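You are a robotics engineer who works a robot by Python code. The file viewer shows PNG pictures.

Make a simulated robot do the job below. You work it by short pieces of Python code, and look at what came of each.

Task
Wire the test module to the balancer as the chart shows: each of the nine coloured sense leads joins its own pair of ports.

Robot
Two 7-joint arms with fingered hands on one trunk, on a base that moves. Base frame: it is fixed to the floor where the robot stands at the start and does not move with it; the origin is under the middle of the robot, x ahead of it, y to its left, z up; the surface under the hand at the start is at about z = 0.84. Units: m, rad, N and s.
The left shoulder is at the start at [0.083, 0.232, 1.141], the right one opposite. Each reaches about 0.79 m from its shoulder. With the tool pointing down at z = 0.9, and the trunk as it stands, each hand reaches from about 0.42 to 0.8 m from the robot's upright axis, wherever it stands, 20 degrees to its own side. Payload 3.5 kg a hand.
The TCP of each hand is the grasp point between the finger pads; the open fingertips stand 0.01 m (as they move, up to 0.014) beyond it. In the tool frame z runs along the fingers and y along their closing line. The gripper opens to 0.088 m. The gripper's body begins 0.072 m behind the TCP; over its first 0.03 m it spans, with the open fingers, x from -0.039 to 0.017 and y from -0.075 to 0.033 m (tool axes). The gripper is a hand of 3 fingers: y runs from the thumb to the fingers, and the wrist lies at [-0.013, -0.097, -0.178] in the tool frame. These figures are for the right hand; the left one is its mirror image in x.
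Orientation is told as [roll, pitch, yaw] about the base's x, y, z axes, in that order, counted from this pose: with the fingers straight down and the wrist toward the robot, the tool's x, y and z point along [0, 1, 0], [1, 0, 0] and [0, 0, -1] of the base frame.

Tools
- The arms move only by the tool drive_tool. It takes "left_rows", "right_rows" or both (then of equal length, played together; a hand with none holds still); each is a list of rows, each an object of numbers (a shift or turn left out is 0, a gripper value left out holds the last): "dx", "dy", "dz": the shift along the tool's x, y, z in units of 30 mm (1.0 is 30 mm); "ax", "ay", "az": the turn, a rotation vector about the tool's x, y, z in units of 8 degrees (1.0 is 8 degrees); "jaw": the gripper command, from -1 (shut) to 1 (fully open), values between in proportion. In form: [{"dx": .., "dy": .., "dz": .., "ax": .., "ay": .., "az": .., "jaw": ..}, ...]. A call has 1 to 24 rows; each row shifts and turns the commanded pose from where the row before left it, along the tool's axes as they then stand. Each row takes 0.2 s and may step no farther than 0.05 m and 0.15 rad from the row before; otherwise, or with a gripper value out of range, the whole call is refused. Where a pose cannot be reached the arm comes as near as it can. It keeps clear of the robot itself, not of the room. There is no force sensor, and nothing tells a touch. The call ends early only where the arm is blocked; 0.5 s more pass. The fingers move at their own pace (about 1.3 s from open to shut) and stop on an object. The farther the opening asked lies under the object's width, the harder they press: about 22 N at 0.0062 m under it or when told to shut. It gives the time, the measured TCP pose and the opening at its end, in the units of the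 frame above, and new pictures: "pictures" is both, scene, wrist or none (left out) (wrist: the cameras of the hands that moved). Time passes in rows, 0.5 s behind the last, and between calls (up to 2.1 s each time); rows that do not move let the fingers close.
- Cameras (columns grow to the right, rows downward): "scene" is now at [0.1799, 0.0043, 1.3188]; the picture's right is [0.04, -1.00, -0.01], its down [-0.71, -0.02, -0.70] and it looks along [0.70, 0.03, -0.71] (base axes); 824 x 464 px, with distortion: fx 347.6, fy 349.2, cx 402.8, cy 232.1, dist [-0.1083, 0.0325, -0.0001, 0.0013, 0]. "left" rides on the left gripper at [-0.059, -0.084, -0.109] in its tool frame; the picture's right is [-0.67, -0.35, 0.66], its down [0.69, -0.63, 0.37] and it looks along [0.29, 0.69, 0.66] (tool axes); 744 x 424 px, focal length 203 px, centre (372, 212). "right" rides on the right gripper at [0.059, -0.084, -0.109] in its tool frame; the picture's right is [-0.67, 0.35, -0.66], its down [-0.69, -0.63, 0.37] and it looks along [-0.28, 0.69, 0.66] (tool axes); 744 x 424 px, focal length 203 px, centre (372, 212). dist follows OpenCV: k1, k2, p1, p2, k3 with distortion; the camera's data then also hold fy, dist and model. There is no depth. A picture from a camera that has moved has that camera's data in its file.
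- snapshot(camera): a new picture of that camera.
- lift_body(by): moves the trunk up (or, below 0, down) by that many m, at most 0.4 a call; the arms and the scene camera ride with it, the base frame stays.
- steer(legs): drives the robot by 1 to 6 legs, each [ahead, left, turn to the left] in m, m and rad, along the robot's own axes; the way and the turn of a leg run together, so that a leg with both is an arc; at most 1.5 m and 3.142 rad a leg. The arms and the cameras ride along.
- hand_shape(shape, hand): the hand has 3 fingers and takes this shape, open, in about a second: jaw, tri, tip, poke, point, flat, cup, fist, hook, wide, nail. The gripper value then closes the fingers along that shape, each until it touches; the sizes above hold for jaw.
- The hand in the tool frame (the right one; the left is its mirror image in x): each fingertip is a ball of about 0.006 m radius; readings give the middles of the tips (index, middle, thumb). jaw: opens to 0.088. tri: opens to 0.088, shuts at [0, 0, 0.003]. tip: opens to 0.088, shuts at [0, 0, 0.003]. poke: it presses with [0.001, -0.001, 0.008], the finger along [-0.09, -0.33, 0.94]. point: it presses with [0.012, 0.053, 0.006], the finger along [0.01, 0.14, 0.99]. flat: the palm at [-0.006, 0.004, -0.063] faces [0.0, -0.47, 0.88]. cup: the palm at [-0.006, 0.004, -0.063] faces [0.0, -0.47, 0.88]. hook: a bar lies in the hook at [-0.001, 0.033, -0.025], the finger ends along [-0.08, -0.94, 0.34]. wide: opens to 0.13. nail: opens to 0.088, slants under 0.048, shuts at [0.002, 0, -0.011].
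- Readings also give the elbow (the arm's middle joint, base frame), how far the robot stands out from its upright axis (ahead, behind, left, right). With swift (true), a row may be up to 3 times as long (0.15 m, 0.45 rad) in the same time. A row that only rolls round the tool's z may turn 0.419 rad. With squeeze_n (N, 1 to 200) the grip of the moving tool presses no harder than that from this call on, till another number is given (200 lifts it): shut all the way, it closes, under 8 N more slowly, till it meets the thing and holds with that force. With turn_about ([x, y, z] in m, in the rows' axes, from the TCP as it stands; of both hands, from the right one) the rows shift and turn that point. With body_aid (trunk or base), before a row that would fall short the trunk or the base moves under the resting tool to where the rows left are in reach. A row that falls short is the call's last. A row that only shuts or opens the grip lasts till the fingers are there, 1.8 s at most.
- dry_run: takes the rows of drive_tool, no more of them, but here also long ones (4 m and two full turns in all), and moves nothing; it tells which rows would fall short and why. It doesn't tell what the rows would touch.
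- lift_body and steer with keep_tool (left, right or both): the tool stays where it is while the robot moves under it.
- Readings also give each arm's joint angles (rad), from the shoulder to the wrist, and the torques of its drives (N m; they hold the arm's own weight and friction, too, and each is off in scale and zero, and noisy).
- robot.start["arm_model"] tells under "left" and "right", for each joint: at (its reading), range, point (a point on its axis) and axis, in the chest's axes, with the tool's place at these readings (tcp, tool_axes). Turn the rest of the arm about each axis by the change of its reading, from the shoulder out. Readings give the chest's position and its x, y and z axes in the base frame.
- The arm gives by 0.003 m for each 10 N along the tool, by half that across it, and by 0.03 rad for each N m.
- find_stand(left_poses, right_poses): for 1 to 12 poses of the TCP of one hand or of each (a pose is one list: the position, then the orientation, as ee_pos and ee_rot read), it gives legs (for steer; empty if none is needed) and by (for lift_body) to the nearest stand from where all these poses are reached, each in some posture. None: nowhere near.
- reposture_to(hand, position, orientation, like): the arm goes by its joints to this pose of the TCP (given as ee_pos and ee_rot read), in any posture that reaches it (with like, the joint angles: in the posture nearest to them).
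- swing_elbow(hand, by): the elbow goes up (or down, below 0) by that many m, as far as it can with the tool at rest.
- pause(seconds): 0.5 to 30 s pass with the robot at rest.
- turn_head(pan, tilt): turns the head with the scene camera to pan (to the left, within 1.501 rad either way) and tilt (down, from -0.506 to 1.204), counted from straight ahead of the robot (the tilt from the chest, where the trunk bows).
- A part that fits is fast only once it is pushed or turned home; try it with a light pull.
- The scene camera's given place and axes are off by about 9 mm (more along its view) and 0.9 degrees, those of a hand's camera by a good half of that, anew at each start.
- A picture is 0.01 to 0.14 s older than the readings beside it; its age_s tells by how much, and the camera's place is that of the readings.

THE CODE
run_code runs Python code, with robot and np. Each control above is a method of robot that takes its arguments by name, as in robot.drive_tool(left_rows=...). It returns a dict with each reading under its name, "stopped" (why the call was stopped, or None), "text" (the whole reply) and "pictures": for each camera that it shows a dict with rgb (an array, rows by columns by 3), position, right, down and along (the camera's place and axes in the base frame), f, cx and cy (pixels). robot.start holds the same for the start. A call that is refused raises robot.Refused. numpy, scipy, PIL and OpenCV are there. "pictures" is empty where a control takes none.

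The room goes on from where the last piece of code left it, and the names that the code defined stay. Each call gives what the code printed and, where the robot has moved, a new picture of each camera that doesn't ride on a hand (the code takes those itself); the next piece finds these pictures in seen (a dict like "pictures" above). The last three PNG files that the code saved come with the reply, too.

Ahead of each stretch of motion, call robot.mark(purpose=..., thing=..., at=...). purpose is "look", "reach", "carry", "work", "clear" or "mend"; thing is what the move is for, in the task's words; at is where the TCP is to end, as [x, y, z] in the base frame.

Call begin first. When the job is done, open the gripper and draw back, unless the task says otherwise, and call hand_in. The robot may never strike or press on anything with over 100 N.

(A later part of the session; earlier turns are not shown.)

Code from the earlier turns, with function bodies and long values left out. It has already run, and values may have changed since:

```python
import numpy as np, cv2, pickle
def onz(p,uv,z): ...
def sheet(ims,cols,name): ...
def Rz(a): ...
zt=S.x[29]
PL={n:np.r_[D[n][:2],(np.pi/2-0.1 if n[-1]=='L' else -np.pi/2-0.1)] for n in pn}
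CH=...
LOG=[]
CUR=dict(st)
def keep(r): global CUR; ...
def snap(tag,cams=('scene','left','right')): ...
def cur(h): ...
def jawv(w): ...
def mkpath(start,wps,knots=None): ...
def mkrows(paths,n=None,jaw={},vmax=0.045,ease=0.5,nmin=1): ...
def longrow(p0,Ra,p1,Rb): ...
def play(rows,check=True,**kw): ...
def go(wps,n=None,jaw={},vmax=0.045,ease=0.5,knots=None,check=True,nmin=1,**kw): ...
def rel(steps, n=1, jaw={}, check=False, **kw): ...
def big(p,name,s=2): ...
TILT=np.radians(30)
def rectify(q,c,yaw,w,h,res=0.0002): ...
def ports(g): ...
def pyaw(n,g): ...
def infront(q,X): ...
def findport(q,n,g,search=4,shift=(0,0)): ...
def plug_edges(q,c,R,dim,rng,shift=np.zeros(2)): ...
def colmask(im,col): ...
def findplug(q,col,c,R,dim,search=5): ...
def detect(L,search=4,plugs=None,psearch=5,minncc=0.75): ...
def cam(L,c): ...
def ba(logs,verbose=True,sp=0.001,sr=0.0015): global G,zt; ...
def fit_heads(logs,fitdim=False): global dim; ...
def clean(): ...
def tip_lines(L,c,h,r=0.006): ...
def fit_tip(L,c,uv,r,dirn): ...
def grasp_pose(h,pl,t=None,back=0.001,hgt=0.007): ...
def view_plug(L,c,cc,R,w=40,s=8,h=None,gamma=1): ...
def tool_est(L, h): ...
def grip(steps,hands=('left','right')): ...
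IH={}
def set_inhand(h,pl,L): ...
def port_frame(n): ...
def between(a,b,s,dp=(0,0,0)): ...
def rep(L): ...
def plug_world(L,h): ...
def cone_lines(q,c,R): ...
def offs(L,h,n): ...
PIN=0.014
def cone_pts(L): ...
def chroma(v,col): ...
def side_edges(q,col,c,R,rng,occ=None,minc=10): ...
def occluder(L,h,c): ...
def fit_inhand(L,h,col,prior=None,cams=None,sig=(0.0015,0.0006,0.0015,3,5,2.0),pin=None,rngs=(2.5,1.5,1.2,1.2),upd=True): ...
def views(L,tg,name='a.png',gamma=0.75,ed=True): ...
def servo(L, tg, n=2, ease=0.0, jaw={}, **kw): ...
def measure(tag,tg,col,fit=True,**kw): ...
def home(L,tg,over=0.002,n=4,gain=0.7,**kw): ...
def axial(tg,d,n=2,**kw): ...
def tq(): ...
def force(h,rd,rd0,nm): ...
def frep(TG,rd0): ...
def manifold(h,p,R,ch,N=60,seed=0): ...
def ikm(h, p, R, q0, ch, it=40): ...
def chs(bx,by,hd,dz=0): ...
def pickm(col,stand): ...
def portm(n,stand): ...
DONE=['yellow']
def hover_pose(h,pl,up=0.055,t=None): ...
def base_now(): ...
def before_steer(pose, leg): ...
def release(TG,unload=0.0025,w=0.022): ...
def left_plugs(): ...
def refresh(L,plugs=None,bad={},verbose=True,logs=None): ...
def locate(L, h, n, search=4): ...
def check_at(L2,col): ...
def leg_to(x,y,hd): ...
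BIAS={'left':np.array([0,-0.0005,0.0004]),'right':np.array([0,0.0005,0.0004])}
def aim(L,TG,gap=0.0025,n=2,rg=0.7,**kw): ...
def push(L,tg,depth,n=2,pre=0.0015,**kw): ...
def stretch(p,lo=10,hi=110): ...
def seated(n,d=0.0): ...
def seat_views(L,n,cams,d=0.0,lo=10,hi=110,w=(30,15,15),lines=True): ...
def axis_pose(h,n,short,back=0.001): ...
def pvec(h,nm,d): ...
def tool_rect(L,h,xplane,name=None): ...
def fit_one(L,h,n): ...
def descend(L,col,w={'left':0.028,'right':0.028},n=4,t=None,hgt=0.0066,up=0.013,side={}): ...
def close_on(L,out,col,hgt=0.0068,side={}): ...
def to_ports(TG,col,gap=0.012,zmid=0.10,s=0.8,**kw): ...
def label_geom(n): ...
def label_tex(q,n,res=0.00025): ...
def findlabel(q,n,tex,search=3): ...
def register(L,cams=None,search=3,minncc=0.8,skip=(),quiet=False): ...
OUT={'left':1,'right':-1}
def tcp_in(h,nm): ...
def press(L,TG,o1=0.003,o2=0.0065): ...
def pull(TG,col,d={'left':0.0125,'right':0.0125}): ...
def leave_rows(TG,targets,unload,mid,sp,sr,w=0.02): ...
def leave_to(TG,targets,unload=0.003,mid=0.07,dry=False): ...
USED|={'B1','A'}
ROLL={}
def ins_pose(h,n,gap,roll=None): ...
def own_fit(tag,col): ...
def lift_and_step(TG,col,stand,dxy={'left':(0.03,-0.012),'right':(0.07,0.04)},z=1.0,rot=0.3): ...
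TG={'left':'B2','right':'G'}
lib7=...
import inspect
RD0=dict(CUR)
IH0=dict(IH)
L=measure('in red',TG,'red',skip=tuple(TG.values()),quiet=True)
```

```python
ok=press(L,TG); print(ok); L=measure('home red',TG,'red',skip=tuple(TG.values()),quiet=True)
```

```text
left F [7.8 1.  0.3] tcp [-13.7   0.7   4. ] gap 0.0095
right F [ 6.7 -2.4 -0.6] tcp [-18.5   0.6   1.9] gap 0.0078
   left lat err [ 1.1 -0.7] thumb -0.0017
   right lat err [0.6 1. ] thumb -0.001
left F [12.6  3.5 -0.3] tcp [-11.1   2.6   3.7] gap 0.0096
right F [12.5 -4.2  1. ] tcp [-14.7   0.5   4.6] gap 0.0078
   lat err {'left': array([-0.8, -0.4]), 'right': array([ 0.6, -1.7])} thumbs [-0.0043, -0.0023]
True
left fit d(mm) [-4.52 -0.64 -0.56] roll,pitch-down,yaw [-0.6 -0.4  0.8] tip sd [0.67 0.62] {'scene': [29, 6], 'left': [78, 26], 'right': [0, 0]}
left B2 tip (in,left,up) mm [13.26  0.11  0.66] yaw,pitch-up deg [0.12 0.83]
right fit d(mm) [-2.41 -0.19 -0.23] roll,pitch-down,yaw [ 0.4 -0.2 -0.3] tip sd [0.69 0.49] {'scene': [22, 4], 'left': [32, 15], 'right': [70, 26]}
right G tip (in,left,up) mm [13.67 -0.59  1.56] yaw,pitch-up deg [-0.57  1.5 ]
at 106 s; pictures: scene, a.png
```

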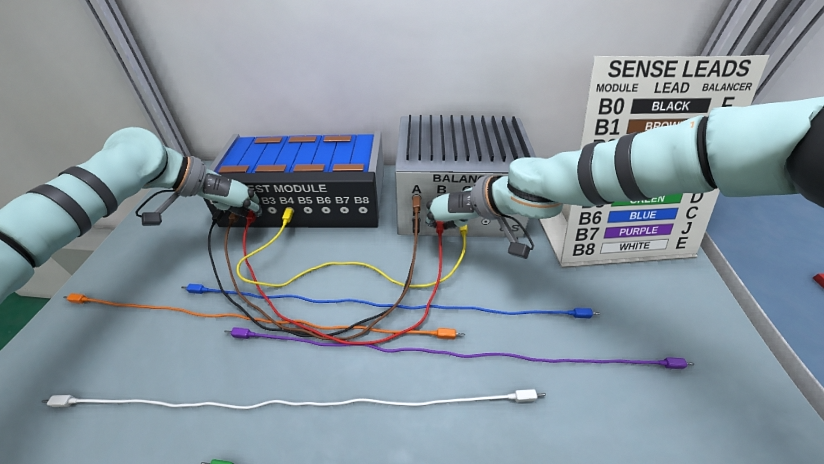

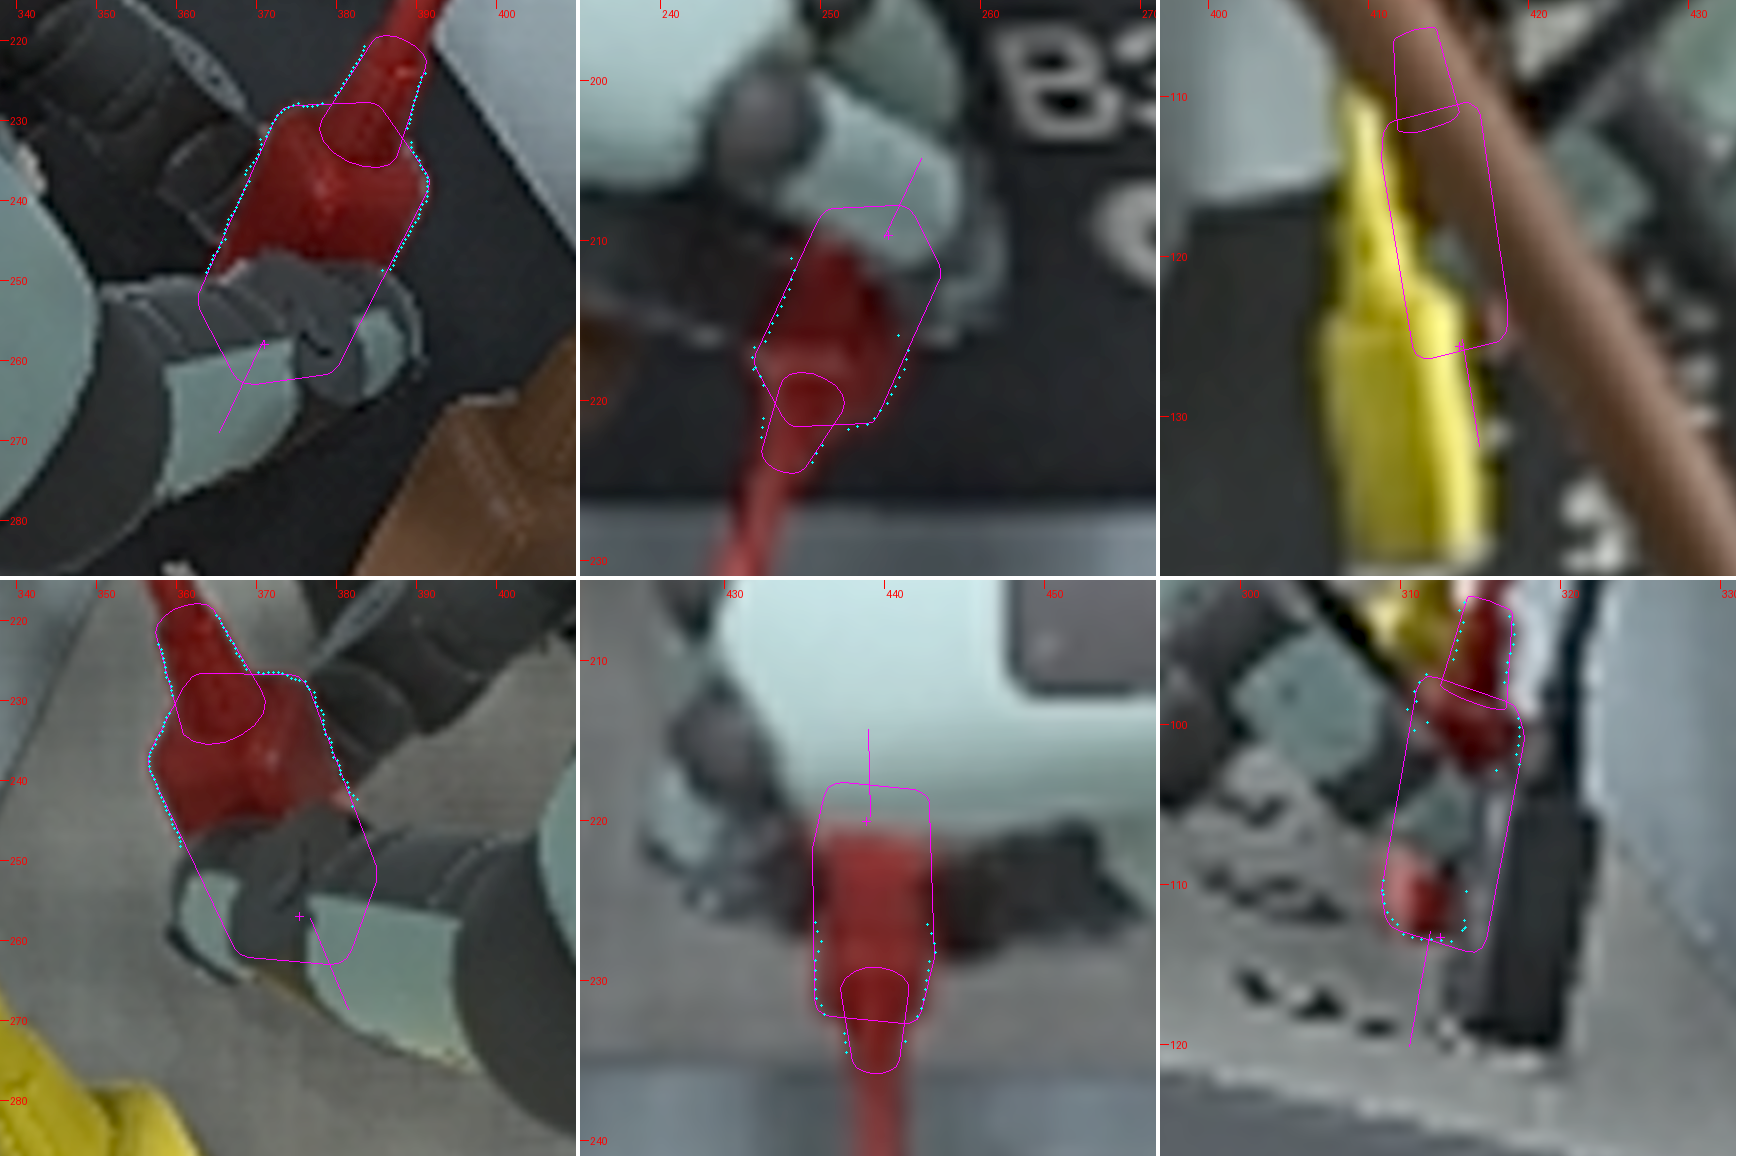

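```python
L=pull(TG,'red',d={'left':0.0145,'right':0.0145})
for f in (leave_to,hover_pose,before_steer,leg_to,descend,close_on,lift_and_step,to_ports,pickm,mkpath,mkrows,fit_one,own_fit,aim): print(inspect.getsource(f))
```

```text
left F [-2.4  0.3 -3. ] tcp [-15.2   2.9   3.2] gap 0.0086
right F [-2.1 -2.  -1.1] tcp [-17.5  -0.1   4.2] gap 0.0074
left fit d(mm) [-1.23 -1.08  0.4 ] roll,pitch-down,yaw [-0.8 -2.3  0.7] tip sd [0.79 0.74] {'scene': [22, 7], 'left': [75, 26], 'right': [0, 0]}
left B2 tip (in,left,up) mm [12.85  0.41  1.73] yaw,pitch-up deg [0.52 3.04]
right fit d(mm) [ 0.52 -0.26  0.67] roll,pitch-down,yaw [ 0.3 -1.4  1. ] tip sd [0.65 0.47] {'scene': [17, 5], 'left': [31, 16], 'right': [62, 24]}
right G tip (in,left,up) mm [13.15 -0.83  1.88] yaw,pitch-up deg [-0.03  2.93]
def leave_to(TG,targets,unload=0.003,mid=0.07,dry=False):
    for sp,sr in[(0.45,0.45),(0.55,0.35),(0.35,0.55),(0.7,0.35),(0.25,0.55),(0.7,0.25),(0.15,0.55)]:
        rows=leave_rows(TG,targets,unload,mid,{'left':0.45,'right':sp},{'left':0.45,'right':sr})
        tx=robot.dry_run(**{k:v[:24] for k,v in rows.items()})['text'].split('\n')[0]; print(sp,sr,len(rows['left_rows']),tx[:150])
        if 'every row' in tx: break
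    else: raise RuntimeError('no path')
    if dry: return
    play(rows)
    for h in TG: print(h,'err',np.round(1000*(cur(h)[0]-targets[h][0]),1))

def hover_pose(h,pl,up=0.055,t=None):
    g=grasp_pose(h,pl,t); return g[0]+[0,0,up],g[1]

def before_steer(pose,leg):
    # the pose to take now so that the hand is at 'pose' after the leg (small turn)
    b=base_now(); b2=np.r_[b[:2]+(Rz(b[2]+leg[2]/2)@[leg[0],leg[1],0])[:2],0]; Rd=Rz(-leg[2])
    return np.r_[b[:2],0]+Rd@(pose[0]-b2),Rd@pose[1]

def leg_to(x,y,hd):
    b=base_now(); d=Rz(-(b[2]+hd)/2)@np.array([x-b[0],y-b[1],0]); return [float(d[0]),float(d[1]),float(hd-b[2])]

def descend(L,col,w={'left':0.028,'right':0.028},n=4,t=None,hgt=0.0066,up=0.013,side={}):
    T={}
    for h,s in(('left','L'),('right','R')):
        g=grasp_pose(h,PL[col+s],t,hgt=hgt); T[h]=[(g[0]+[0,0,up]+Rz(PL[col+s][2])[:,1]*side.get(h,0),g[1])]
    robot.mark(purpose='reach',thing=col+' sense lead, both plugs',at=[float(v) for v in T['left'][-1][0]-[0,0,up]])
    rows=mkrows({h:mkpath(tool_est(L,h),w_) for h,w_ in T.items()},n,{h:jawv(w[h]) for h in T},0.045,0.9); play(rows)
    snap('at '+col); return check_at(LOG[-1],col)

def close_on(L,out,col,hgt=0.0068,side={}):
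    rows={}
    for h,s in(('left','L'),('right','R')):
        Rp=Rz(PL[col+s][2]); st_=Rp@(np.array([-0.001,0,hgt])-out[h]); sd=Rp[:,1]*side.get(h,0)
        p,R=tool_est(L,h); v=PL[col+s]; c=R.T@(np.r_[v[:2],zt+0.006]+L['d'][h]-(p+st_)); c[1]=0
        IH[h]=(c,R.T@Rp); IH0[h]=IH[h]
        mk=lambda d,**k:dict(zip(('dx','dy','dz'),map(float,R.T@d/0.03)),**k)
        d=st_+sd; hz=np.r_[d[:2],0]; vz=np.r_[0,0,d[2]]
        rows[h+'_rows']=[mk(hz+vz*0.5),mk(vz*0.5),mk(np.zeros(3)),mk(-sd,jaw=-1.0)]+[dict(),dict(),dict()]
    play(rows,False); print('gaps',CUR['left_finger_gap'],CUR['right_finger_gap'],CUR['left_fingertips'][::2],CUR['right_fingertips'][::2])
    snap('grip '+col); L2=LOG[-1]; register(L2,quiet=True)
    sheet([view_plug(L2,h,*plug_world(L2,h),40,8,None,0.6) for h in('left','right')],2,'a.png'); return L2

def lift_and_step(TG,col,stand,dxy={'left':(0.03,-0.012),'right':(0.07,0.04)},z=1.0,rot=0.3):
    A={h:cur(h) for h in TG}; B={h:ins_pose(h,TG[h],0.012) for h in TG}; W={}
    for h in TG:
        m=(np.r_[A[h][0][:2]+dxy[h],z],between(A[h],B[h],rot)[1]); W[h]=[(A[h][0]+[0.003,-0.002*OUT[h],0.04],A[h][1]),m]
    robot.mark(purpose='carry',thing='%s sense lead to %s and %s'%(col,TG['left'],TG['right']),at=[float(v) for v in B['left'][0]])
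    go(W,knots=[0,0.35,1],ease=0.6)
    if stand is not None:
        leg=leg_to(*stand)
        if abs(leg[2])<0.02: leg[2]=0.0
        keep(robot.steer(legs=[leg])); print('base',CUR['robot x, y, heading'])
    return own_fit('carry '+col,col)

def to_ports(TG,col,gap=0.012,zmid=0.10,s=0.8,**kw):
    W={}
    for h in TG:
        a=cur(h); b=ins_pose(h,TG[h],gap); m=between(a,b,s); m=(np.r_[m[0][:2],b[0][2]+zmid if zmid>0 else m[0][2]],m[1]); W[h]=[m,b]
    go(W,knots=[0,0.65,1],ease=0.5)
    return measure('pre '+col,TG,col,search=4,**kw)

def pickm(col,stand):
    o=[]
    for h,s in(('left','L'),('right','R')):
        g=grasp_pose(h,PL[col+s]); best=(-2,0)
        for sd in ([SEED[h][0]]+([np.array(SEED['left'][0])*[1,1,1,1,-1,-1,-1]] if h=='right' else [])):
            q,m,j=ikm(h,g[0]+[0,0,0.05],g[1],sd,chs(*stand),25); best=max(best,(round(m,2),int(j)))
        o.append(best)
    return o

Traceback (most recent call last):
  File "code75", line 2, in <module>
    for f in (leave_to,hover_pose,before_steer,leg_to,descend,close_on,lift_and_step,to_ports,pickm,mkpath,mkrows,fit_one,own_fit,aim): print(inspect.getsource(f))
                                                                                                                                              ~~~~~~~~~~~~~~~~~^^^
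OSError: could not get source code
at 107 s; pictures: scene, a.png
```

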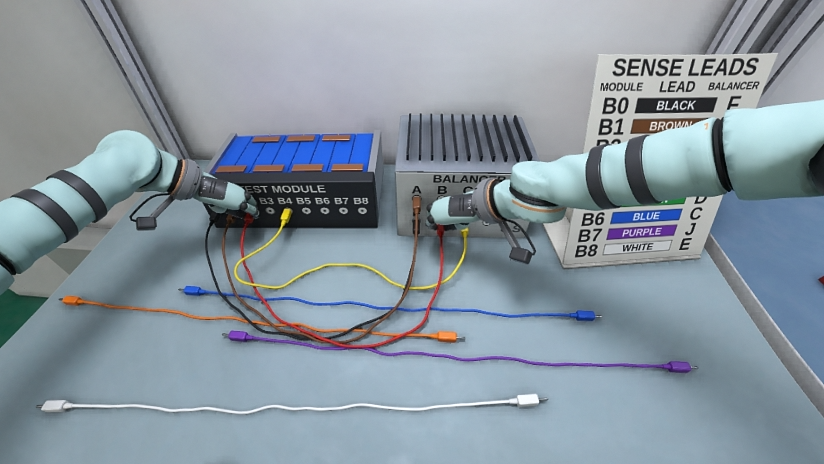

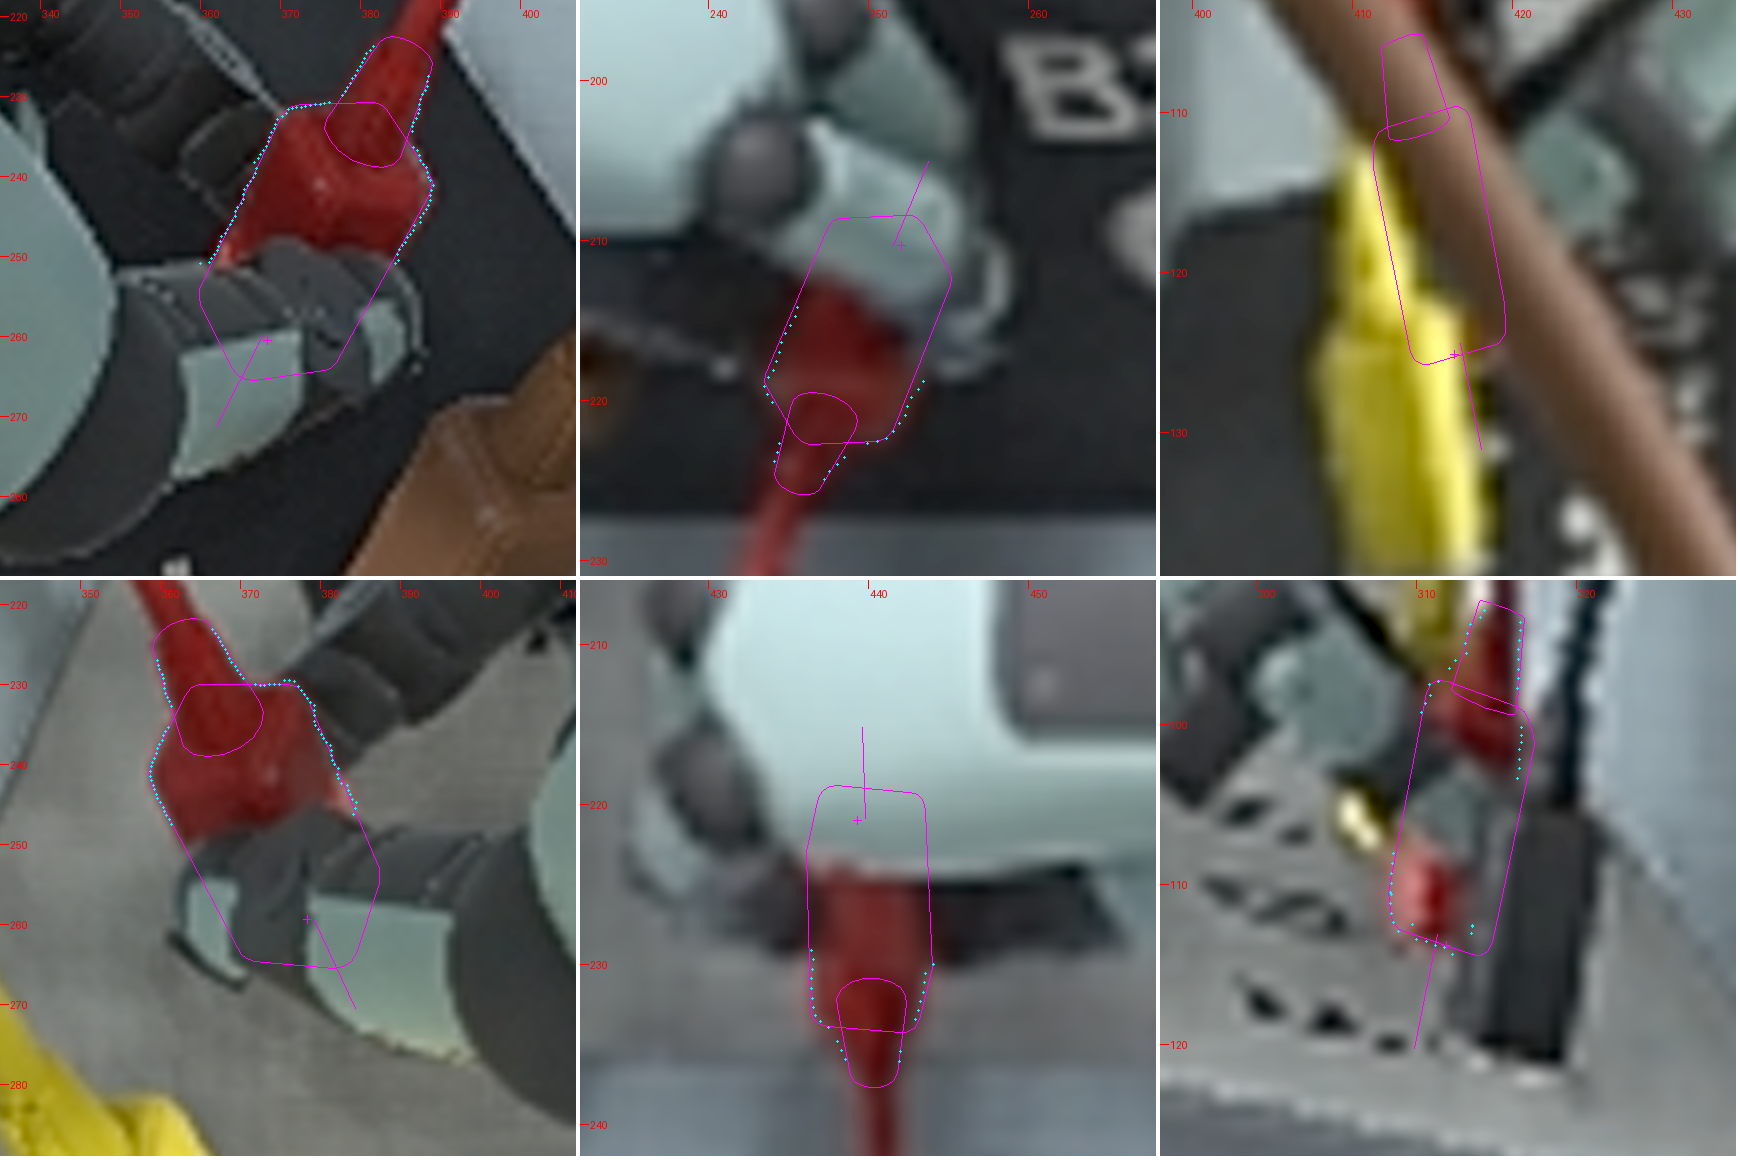

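```python
USED|={'B2','G'}; DONE.append('red')
import subprocess
print(subprocess.run("cd /workdir/runs/start0; ls; grep -n -A14 'def mkpath\|def mkrows\|def leave_rows\|def fit_one\|def own_fit\|def aim\|def go(\|def ins_pose\|def grasp_pose\|def big\|def crop\|def check_at' *.py | cut -c1-260 | head -220",shell=True,capture_output=True,text=True).stdout)
print(base_now())
for col in ('orange','blue','purple'):
    for st in [(0.143,0.067,-0.1),(0.12,0.07,-0.1),(0.09,0.07,-0.1),(0.06,0.07,-0.1),(0.03,0.07,-0.1)]: print(col,st,pickm(col,st))
from PIL import Image
im=Image.fromarray(LOG[-1]['pics']['scene']['rgb'] if 'pics' in LOG[-1] else seen['scene']['rgb']).crop((150,190,520,380)).resize((1850,950),Image.LANCZOS); im.save('a.png')
```

```text
code76:3: SyntaxWarning: invalid escape sequence '\|'
  print(subprocess.run("cd /workdir/runs/start0; ls; grep -n -A14 'def mkpath\|def mkrows\|def leave_rows\|def fit_one\|def own_fit\|def aim\|def go(\|def ins_pose\|def grasp_pose\|def big\|def crop\|def check_at' *.py | cut -c1-260 | head -220",shell=True,capture_output=True,text=True).stdout)
P0.pkl
a.png
b.png
c.png
left.png
left0.png
left_pl.png
lib.py
lib2.py
lib3.py
lib4.py
lib5.py
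lib6.py
lib7.py
lib8.py
lib9.py
now.json
pics
printed.txt
right.png
right0.png
right_pl.png
s0.png
scene0.png
scene_pl.png
lib.py:45:def crop(p,x0,y0,x1,y1,s=8,marks=None,step=10,name=None,gamma=1.0,lines=None):
lib.py-46-    im=p['rgb'] if isinstance(p,dict) else p
lib.py-47-    x0,y0,x1,y1=[int(round(v)) for v in (x0,y0,x1,y1)]
lib.py-48-    M=np.array([[s,0,-s*x0],[0,s,-s*y0]],float)
lib.py-49-    o=cv2.warpAffine(im,M,((x1-x0)*s,(y1-y0)*s),flags=cv2.INTER_CUBIC)
lib.py-50-    if gamma!=1: o=(255*(o/255.)**gamma).astype(np.uint8)
lib.py-51-    I=Image.fromarray(o);D=ImageDraw.Draw(I)
lib.py-52-    if step:
lib.py-53-        for x in range((x0//step+1)*step,x1,step):
lib.py-54-            D.line([((x-x0)*s,0),((x-x0)*s,8)],fill=(255,0,0));D.text(((x-x0)*s+2,8),str(x),fill=(255,0,0))
lib.py-55-        for y in range((y0//step+1)*step,y1,step):
lib.py-56-            D.line([(0,(y-y0)*s),(8,(y-y0)*s)],fill=(255,0,0));D.text((10,(y-y0)*s-5),str(y),fill=(255,0,0))
lib.py-57-    if marks is not None:
lib.py-58-        for m in np.atleast_2d(marks):
lib.py-59-            u,v=(m[0]-x0)*s,(m[1]-y0)*s
--
lib4.py:6:def mkpath(start,wps,knots=None):
lib4.py-7-    W=[start]+list(wps)
lib4.py-8-    if knots is None:
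lib4.py-9-        d=[max(np.linalg.norm(b[0]-a[0])/0.045,Rot.from_matrix(a[1].T@b[1]).magnitude()/0.135,1e-3) for a,b in zip(W,W[1:])]
lib4.py-10-        knots=np.r_[0,np.cumsum(d)]/sum(d)
lib4.py-11-    ps=PchipInterpolator(knots,np.array([w[0] for w in W])); sl=Slerp(knots,Rot.from_matrix([w[1] for w in W]))
lib4.py-12-    return lambda s:(ps(np.clip(s,0,1)),sl(np.clip(s,0,1)).as_matrix())
lib4.py:13:def mkrows(paths,n=None,jaw={},vmax=0.045,ease=0.5,nmin=1):
lib4.py-14-    for N in ([n] if n else range(nmin,200)):
lib4.py-15-        u=np.linspace(0,1,N+1); s=(1-ease)*u+ease*(3*u*u-2*u**3); out={};ok=True
lib4.py-16-        for h,f in paths.items():
lib4.py-17-            Ps=[f(x) for x in s]; rows=[]
lib4.py-18-            for a,b in zip(Ps,Ps[1:]):
lib4.py-19-                if np.linalg.norm(b[0]-a[0])>vmax or Rot.from_matrix(a[1].T@b[1]).magnitude()>0.145: ok=False
lib4.py-20-                rows.append(longrow(a[0],a[1],b[0],b[1]))
lib4.py-21-            if h in jaw: rows[0]['jaw']=jaw[h]
lib4.py-22-            out[h+'_rows']=rows
lib4.py-23-        if ok or n: return out
lib4.py-24-def longrow(p0,Ra,p1,Rb):
lib4.py-25-    d=Ra.T@(p1-p0)/0.03; a=Rot.from_matrix(Ra.T@Rb).as_rotvec()/np.radians(8)
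lib4.py-26-    return dict(dx=float(d[0]),dy=float(d[1]),dz=float(d[2]),ax=float(a[0]),ay=float(a[1]),az=float(a[2]))
lib4.py-27-def play(rows,check=True,**kw):
--
lib4.py:37:def go(wps,n=None,jaw={},vmax=0.045,ease=0.5,knots=None,check=True,nmin=1,**kw):
lib4.py-38-    rows=mkrows({h:mkpath(cur(h),w,knots) for h,w in wps.items()},n,jaw,vmax,ease,nmin)
lib4.py-39-    r=play(rows,check,**kw)
lib4.py-40-    for h,w in wps.items():
lib4.py-41-        p,R=cur(h); print(h,'rows',len(rows[h+'_rows']),'err mm',np.round((p-w[-1][0])*1000,1),'deg',np.round(np.degrees(Rot.from_matrix(R@w[-1][1].T).as_rotvec()),2),'gap',CUR[h+'_finger_gap'])
lib4.py-42-    return r
lib4.py-43-def rel(steps,n=1,jaw={},check=False,**kw):
lib4.py-44-    # shifts in base axes, relative to the commanded pose
lib4.py-45-    rows={}
lib4.py-46-    for h,d in steps.items():
lib4.py-47-        R=cur(h)[1]; v=R.T@np.array(d,float)/0.03/n
lib4.py-48-        rows[h+'_rows']=[dict(dx=float(v[0]),dy=float(v[1]),dz=float(v[2])) for i in range(n)]
lib4.py-49-        if h in jaw: rows[h+'_rows'][0]['jaw']=jaw[h]
lib4.py-50-    return play(rows,check,**kw)
lib4.py:51:def big(p,name,s=2): Image.fromarray(p['rgb']).resize((p['rgb'].shape[1]*s,p['rgb'].shape[0]*s),Image.LANCZOS).save(name)

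[ 0.1438  0.0665 -0.0985]
orange (0.143, 0.067, -0.1) [(np.float64(0.68), 2), (np.float64(0.5), 5)]
orange (0.12, 0.07, -0.1) [(np.float64(0.76), 2), (np.float64(0.5), 5)]
orange (0.09, 0.07, -0.1) [(np.float64(0.86), 2), (np.float64(0.5), 5)]
orange (0.06, 0.07, -0.1) [(np.float64(0.96), 2), (np.float64(0.51), 5)]
orange (0.03, 0.07, -0.1) [(np.float64(1.07), 2), (np.float64(0.52), 5)]
blue (0.143, 0.067, -0.1) [(np.float64(0.37), 4), (np.float64(0.21), 6)]
blue (0.12, 0.07, -0.1) [(np.float64(0.46), 4), (np.float64(0.22), 5)]
blue (0.09, 0.07, -0.1) [(np.float64(0.59), 4), (np.float64(0.27), 5)]
blue (0.06, 0.07, -0.1) [(np.float64(0.72), 4), (np.float64(0.43), 6)]
blue (0.03, 0.07, -0.1) [(np.float64(0.86), 4), (np.float64(0.59), 6)]
purple (0.143, 0.067, -0.1) [(np.float64(0.05), 4), (np.float64(-0.01), 4)]
purple (0.12, 0.07, -0.1) [(np.float64(0.13), 4), (np.float64(0.07), 4)]
purple (0.09, 0.07, -0.1) [(np.float64(0.24), 4), (np.float64(0.18), 4)]
purple (0.06, 0.07, -0.1) [(np.float64(0.35), 4), (np.float64(0.28), 4)]
purple (0.03, 0.07, -0.1) [(np.float64(0.47), 4), (np.float64(0.39), 4)]
at 107 s; pictures: a.png
```

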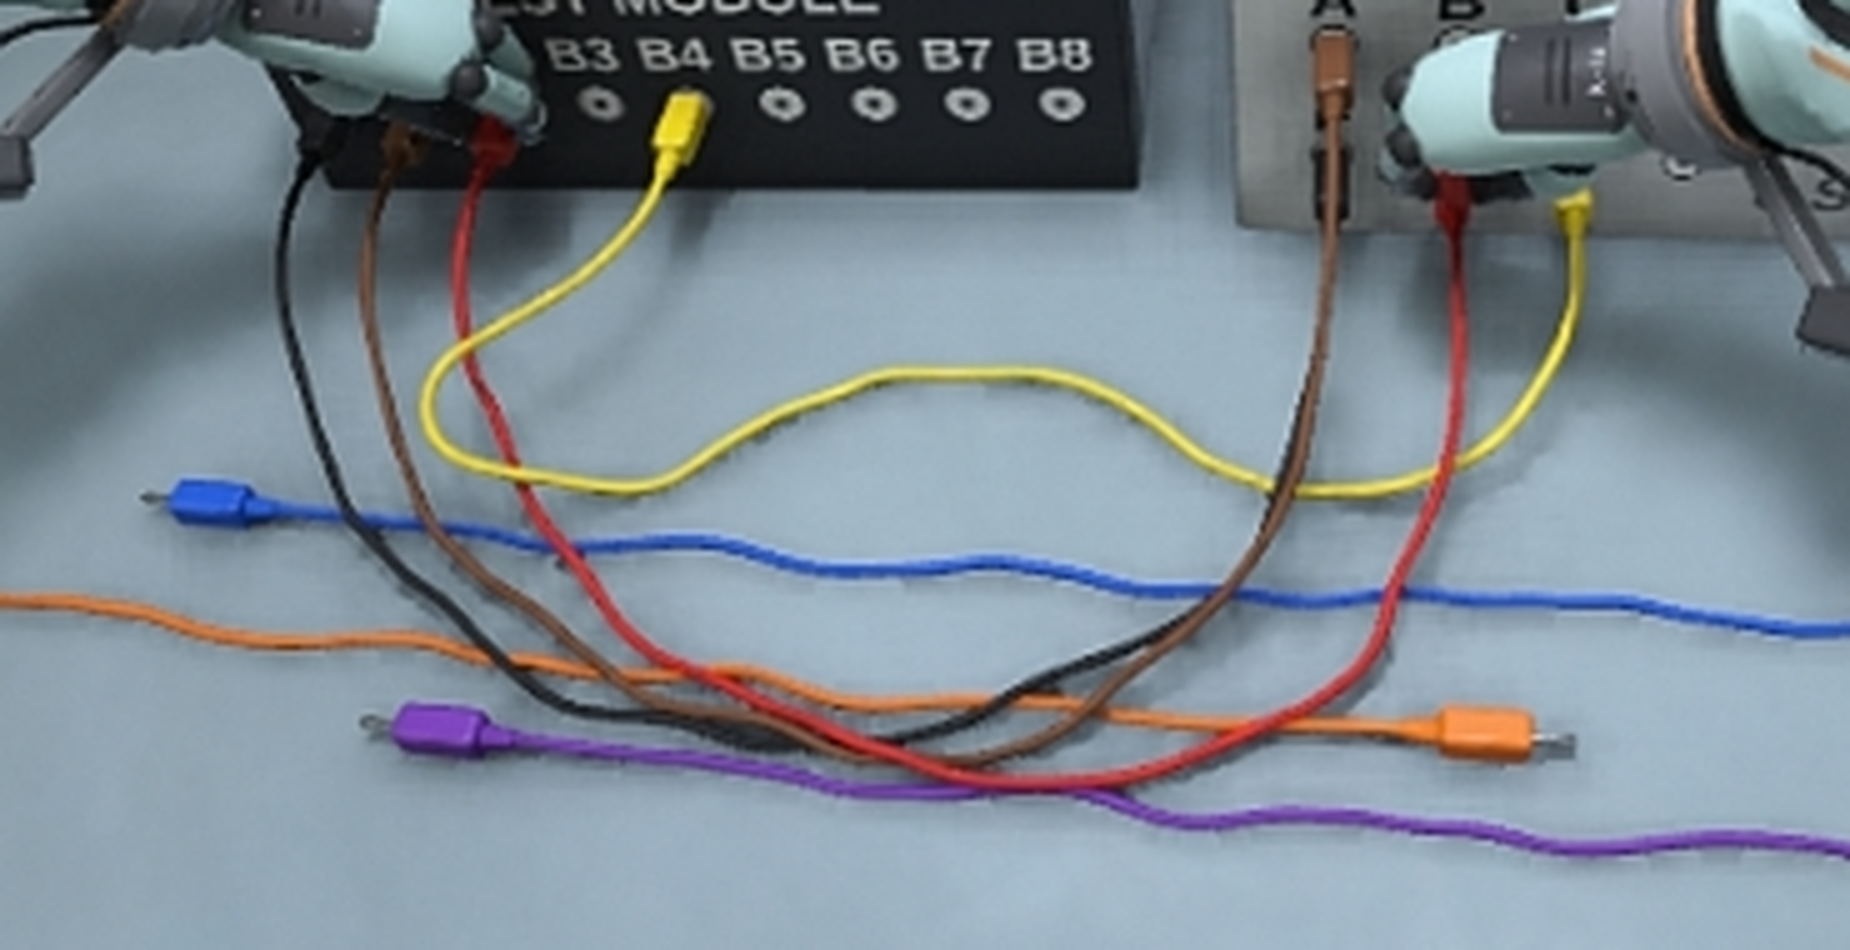

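```python
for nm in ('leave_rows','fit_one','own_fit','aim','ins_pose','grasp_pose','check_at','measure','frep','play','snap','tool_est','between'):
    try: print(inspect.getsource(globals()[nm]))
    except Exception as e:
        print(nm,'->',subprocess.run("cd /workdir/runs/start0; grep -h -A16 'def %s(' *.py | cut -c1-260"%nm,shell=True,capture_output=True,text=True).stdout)
print(ROLL,BIAS,OUT,TILT)
```

```text
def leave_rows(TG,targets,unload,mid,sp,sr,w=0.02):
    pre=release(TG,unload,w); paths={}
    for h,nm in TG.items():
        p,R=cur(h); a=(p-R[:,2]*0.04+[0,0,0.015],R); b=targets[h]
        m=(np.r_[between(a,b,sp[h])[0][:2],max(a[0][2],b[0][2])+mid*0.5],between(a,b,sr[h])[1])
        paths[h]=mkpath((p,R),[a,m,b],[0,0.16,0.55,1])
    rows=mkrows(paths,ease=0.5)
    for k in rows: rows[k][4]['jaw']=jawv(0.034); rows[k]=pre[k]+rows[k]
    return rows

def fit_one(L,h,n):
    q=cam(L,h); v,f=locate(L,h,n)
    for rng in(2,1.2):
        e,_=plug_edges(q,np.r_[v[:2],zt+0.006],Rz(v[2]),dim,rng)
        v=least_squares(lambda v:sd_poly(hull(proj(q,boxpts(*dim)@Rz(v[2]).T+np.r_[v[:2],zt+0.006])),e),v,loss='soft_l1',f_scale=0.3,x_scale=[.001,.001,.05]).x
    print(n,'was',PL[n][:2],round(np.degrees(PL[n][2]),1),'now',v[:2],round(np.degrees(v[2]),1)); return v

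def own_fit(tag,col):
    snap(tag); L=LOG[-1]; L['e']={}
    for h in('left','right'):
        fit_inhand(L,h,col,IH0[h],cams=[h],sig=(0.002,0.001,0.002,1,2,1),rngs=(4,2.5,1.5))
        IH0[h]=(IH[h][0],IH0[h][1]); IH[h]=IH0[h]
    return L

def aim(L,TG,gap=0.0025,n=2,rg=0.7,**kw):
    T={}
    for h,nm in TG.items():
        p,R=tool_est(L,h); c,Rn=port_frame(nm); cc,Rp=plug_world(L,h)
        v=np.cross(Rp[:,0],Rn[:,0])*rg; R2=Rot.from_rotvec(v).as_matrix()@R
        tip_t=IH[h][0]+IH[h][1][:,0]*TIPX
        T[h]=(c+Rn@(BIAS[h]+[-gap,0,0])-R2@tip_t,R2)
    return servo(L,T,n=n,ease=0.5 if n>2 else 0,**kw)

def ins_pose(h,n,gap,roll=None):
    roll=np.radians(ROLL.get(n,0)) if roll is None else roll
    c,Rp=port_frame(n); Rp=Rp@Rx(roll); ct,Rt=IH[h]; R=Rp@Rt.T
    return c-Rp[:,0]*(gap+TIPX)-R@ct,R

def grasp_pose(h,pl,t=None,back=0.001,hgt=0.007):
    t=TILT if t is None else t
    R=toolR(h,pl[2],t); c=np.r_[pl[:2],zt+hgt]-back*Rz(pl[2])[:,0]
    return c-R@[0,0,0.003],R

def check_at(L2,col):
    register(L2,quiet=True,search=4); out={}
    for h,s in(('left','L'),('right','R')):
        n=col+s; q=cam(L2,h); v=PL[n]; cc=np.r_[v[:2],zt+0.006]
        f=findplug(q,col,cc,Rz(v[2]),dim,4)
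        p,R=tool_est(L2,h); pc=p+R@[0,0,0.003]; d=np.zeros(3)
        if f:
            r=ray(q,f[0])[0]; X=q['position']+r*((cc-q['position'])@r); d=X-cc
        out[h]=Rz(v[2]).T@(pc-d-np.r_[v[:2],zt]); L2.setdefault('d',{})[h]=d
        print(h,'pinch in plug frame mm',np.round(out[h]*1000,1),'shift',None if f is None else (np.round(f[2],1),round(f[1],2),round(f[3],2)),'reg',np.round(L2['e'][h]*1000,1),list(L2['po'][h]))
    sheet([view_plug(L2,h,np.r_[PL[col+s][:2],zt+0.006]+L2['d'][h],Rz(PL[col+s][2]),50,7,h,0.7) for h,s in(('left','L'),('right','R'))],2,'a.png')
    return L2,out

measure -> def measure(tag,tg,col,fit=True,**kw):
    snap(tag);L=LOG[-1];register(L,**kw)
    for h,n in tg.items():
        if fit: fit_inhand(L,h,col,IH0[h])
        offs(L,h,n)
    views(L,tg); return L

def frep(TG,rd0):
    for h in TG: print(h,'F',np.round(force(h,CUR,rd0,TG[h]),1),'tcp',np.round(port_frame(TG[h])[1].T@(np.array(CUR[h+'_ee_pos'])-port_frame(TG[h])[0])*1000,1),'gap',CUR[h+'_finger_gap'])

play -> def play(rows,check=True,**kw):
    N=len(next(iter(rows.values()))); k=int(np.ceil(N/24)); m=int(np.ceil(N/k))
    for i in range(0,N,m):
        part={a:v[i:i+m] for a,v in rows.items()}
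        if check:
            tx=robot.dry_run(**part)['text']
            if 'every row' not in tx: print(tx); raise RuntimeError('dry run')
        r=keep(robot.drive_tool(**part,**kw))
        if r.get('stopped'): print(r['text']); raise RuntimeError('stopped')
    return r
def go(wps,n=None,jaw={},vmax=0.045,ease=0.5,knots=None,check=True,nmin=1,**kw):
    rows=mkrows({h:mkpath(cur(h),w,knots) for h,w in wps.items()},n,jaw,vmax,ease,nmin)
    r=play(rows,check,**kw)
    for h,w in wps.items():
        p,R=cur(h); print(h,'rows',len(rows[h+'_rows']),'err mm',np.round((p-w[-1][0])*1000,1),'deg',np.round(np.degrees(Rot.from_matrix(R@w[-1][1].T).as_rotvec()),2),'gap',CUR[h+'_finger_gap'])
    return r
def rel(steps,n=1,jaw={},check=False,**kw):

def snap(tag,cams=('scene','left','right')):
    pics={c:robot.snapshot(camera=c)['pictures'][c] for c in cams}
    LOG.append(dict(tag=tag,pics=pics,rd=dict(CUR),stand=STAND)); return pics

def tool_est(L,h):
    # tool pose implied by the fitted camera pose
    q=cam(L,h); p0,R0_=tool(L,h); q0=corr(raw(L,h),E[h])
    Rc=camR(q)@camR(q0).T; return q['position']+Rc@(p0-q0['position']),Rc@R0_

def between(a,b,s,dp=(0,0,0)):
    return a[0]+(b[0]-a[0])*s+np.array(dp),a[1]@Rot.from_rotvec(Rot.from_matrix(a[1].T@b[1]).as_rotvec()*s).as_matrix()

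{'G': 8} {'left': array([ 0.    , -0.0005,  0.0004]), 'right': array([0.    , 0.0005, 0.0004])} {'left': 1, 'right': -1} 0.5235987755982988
at 107 s; pictures: none, as the robot has not moved
```

```python
col='orange'
T={h:hover_pose(h,PL[col+s],0.06) for h,s in(('left','L'),('right','R'))}
leave_to(TG,T,dry=True)
robot.mark(purpose='reach',thing='orange sense lead, both plugs (after letting go of the red ones)',at=[float(v) for v in T['left'][0]])
leave_to(TG,T)
pics=snap('hover '+col); L=LOG[-1]; register(L,search=6)
for h,s in(('left','L'),('right','R')):
    n=col+s; v=fit_one(L,h,n); PL[n]=np.r_[v[:2],(v[2]+PL[n][2])/2]
sheet([view_plug(L,h,np.r_[PL[col+s][:2],zt+0.006],Rz(PL[col+s][2]),60,6,h,0.7) for h,s in(('left','L'),('right','R'))],2,'a.png')
```

```text
0.45 0.45 19 every row is in reach
0.45 0.45 19 every row is in reach
left err [ 0.7 -2.4 -1.7]
right err [-0.6  0.7 -0.2]
 reg scene [-0.1  0.   0.3 -0.1  0.1  0.1] B3:0.0 B5:0.0 B6:0.0 B7:0.0 B8:0.0 | B0:0.0 B1:0.0 B2:0.0 B3:0.2 B4:0.0 B5:0.0 B6:0.1 B7:0.2 B8:0.0 A:0.1
 reg left [0. 0. 0. 0. 0. 0.]  | 
 reg right [-0.9  0.2  0.8 -0.4 -0.1 -0.5] B:0.0 C:0.0 J:0.1 | A:0.1 B:0.2 C:0.0 F:0.1 G:0.0 H:0.1
orangeL was [0.6701 0.6222] 81.9 now [0.6694 0.6232] 80.7
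orangeR was [ 0.5689 -0.0132] -99.6 now [ 0.5688 -0.0138] -99.1
at 112 s; pictures: scene, a.png
```

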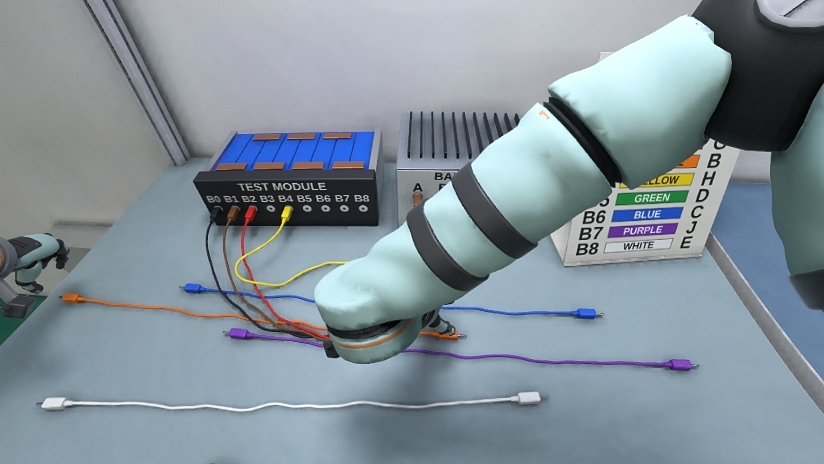

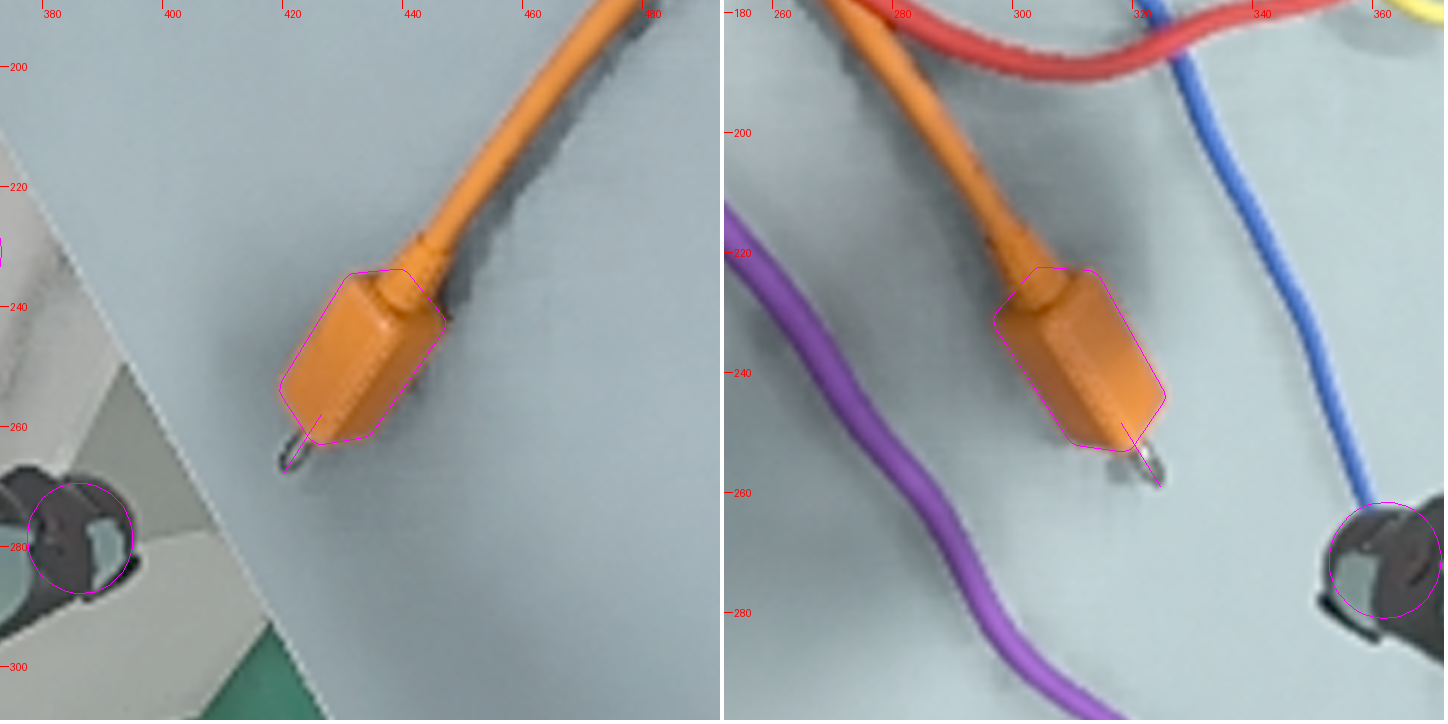

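```python
L,out=descend(L,col,n=5)
```

```text
left pinch in plug frame mm [ 1.1 -0.1 20.6] shift (array([0.5, 0.2]), np.float32(0.85), np.float64(0.09)) reg [0. 0. 0. 0. 0. 0.] []
right pinch in plug frame mm [ 0.6  0.6 18.9] shift (array([ 0.2, -0.8]), np.float32(0.56), np.float64(0.13)) reg [-2.   0.1  0.4 -0.1 -1.  -0.1] ['B', 'C']
at 114 s; pictures: scene, a.png
```

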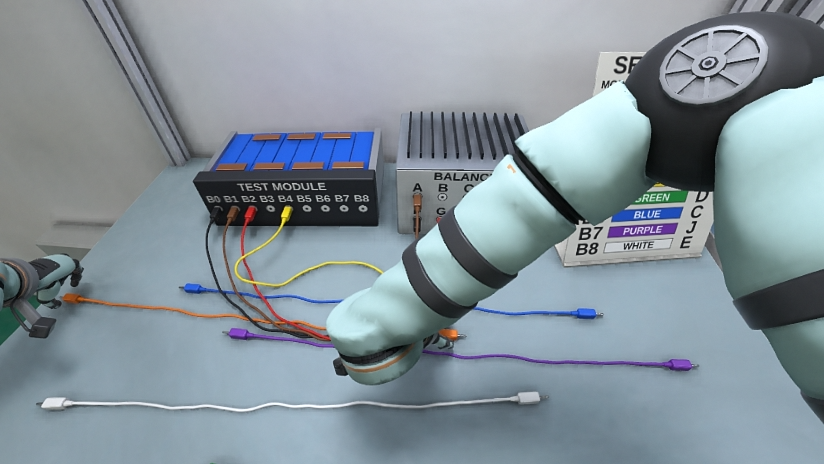

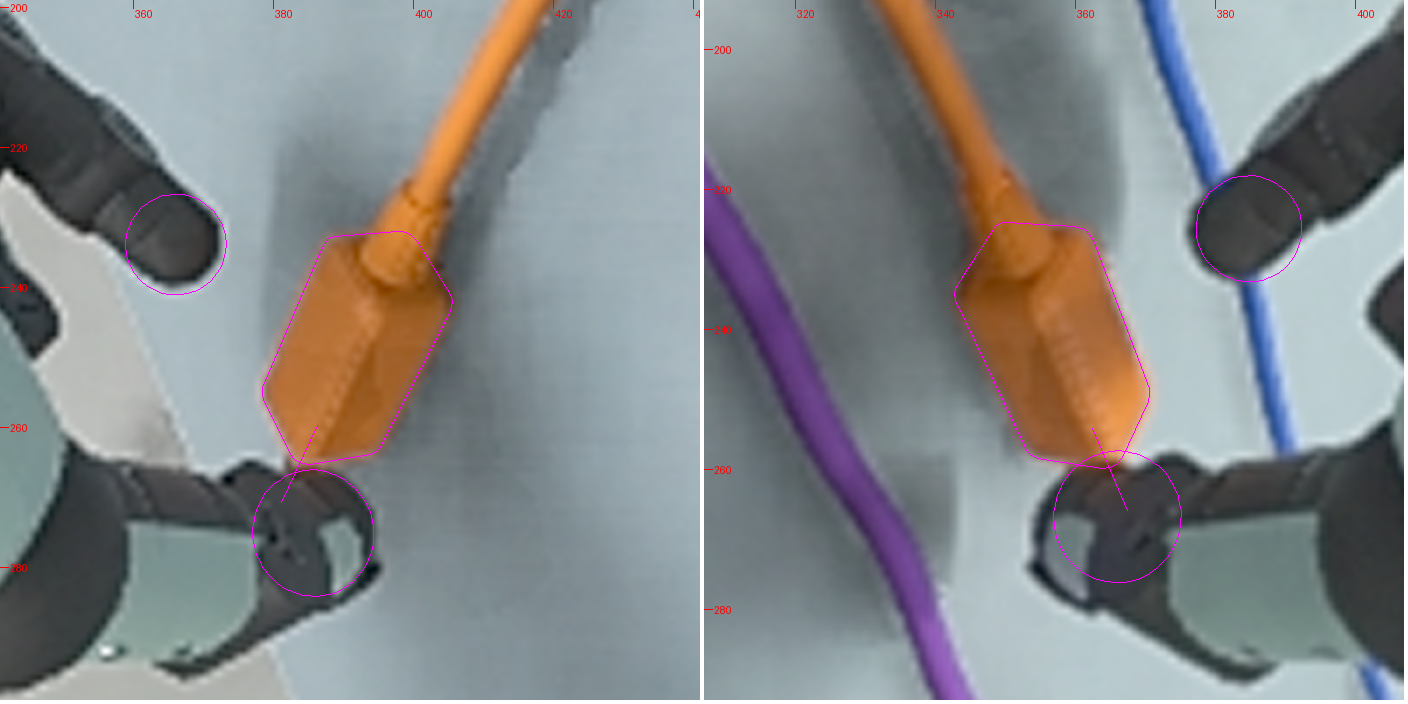

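```python
L=close_on(L,out,col)
TG={'left':CH[col][0],'right':CH[col][1]}; print(TG)
print({h:cur(h)[0] for h in TG},np.linalg.norm(cur('left')[0]-cur('right')[0]))
print({h:ins_pose(h,TG[h],0.012)[0] for h in TG})
# U bottoms
q=cam(LOG[-1],'scene')
for px in [(360,347),(340,343),(310,338),(300,335)]: print(px,onz(q,np.array(px,float),zt+0.003))
```

```text
gaps 0.004 0.0053 [[-0.0013, 0.0087, 0.0039], [-0.0003, -0.0109, 0.0018]] [[0.0012, 0.0087, 0.0038], [0.0, -0.0092, 0.0017]]
{'left': 'B3', 'right': 'B'}
{'left': array([0.6678, 0.6205, 0.8524]), 'right': array([ 0.5683, -0.0107,  0.8523])} 0.6389942879243915
{'left': array([0.7814, 0.288 , 0.892 ]), 'right': array([ 0.732 , -0.0239,  0.938 ])}
(360, 347) [[0.5595 0.1151 0.8442]]
(340, 343) [[0.5676 0.1446 0.8442]]
(310, 338) [[0.5782 0.1899 0.8442]]
(300, 335) [[0.5839 0.2056 0.8442]]
at 117 s; pictures: scene, a.png
```

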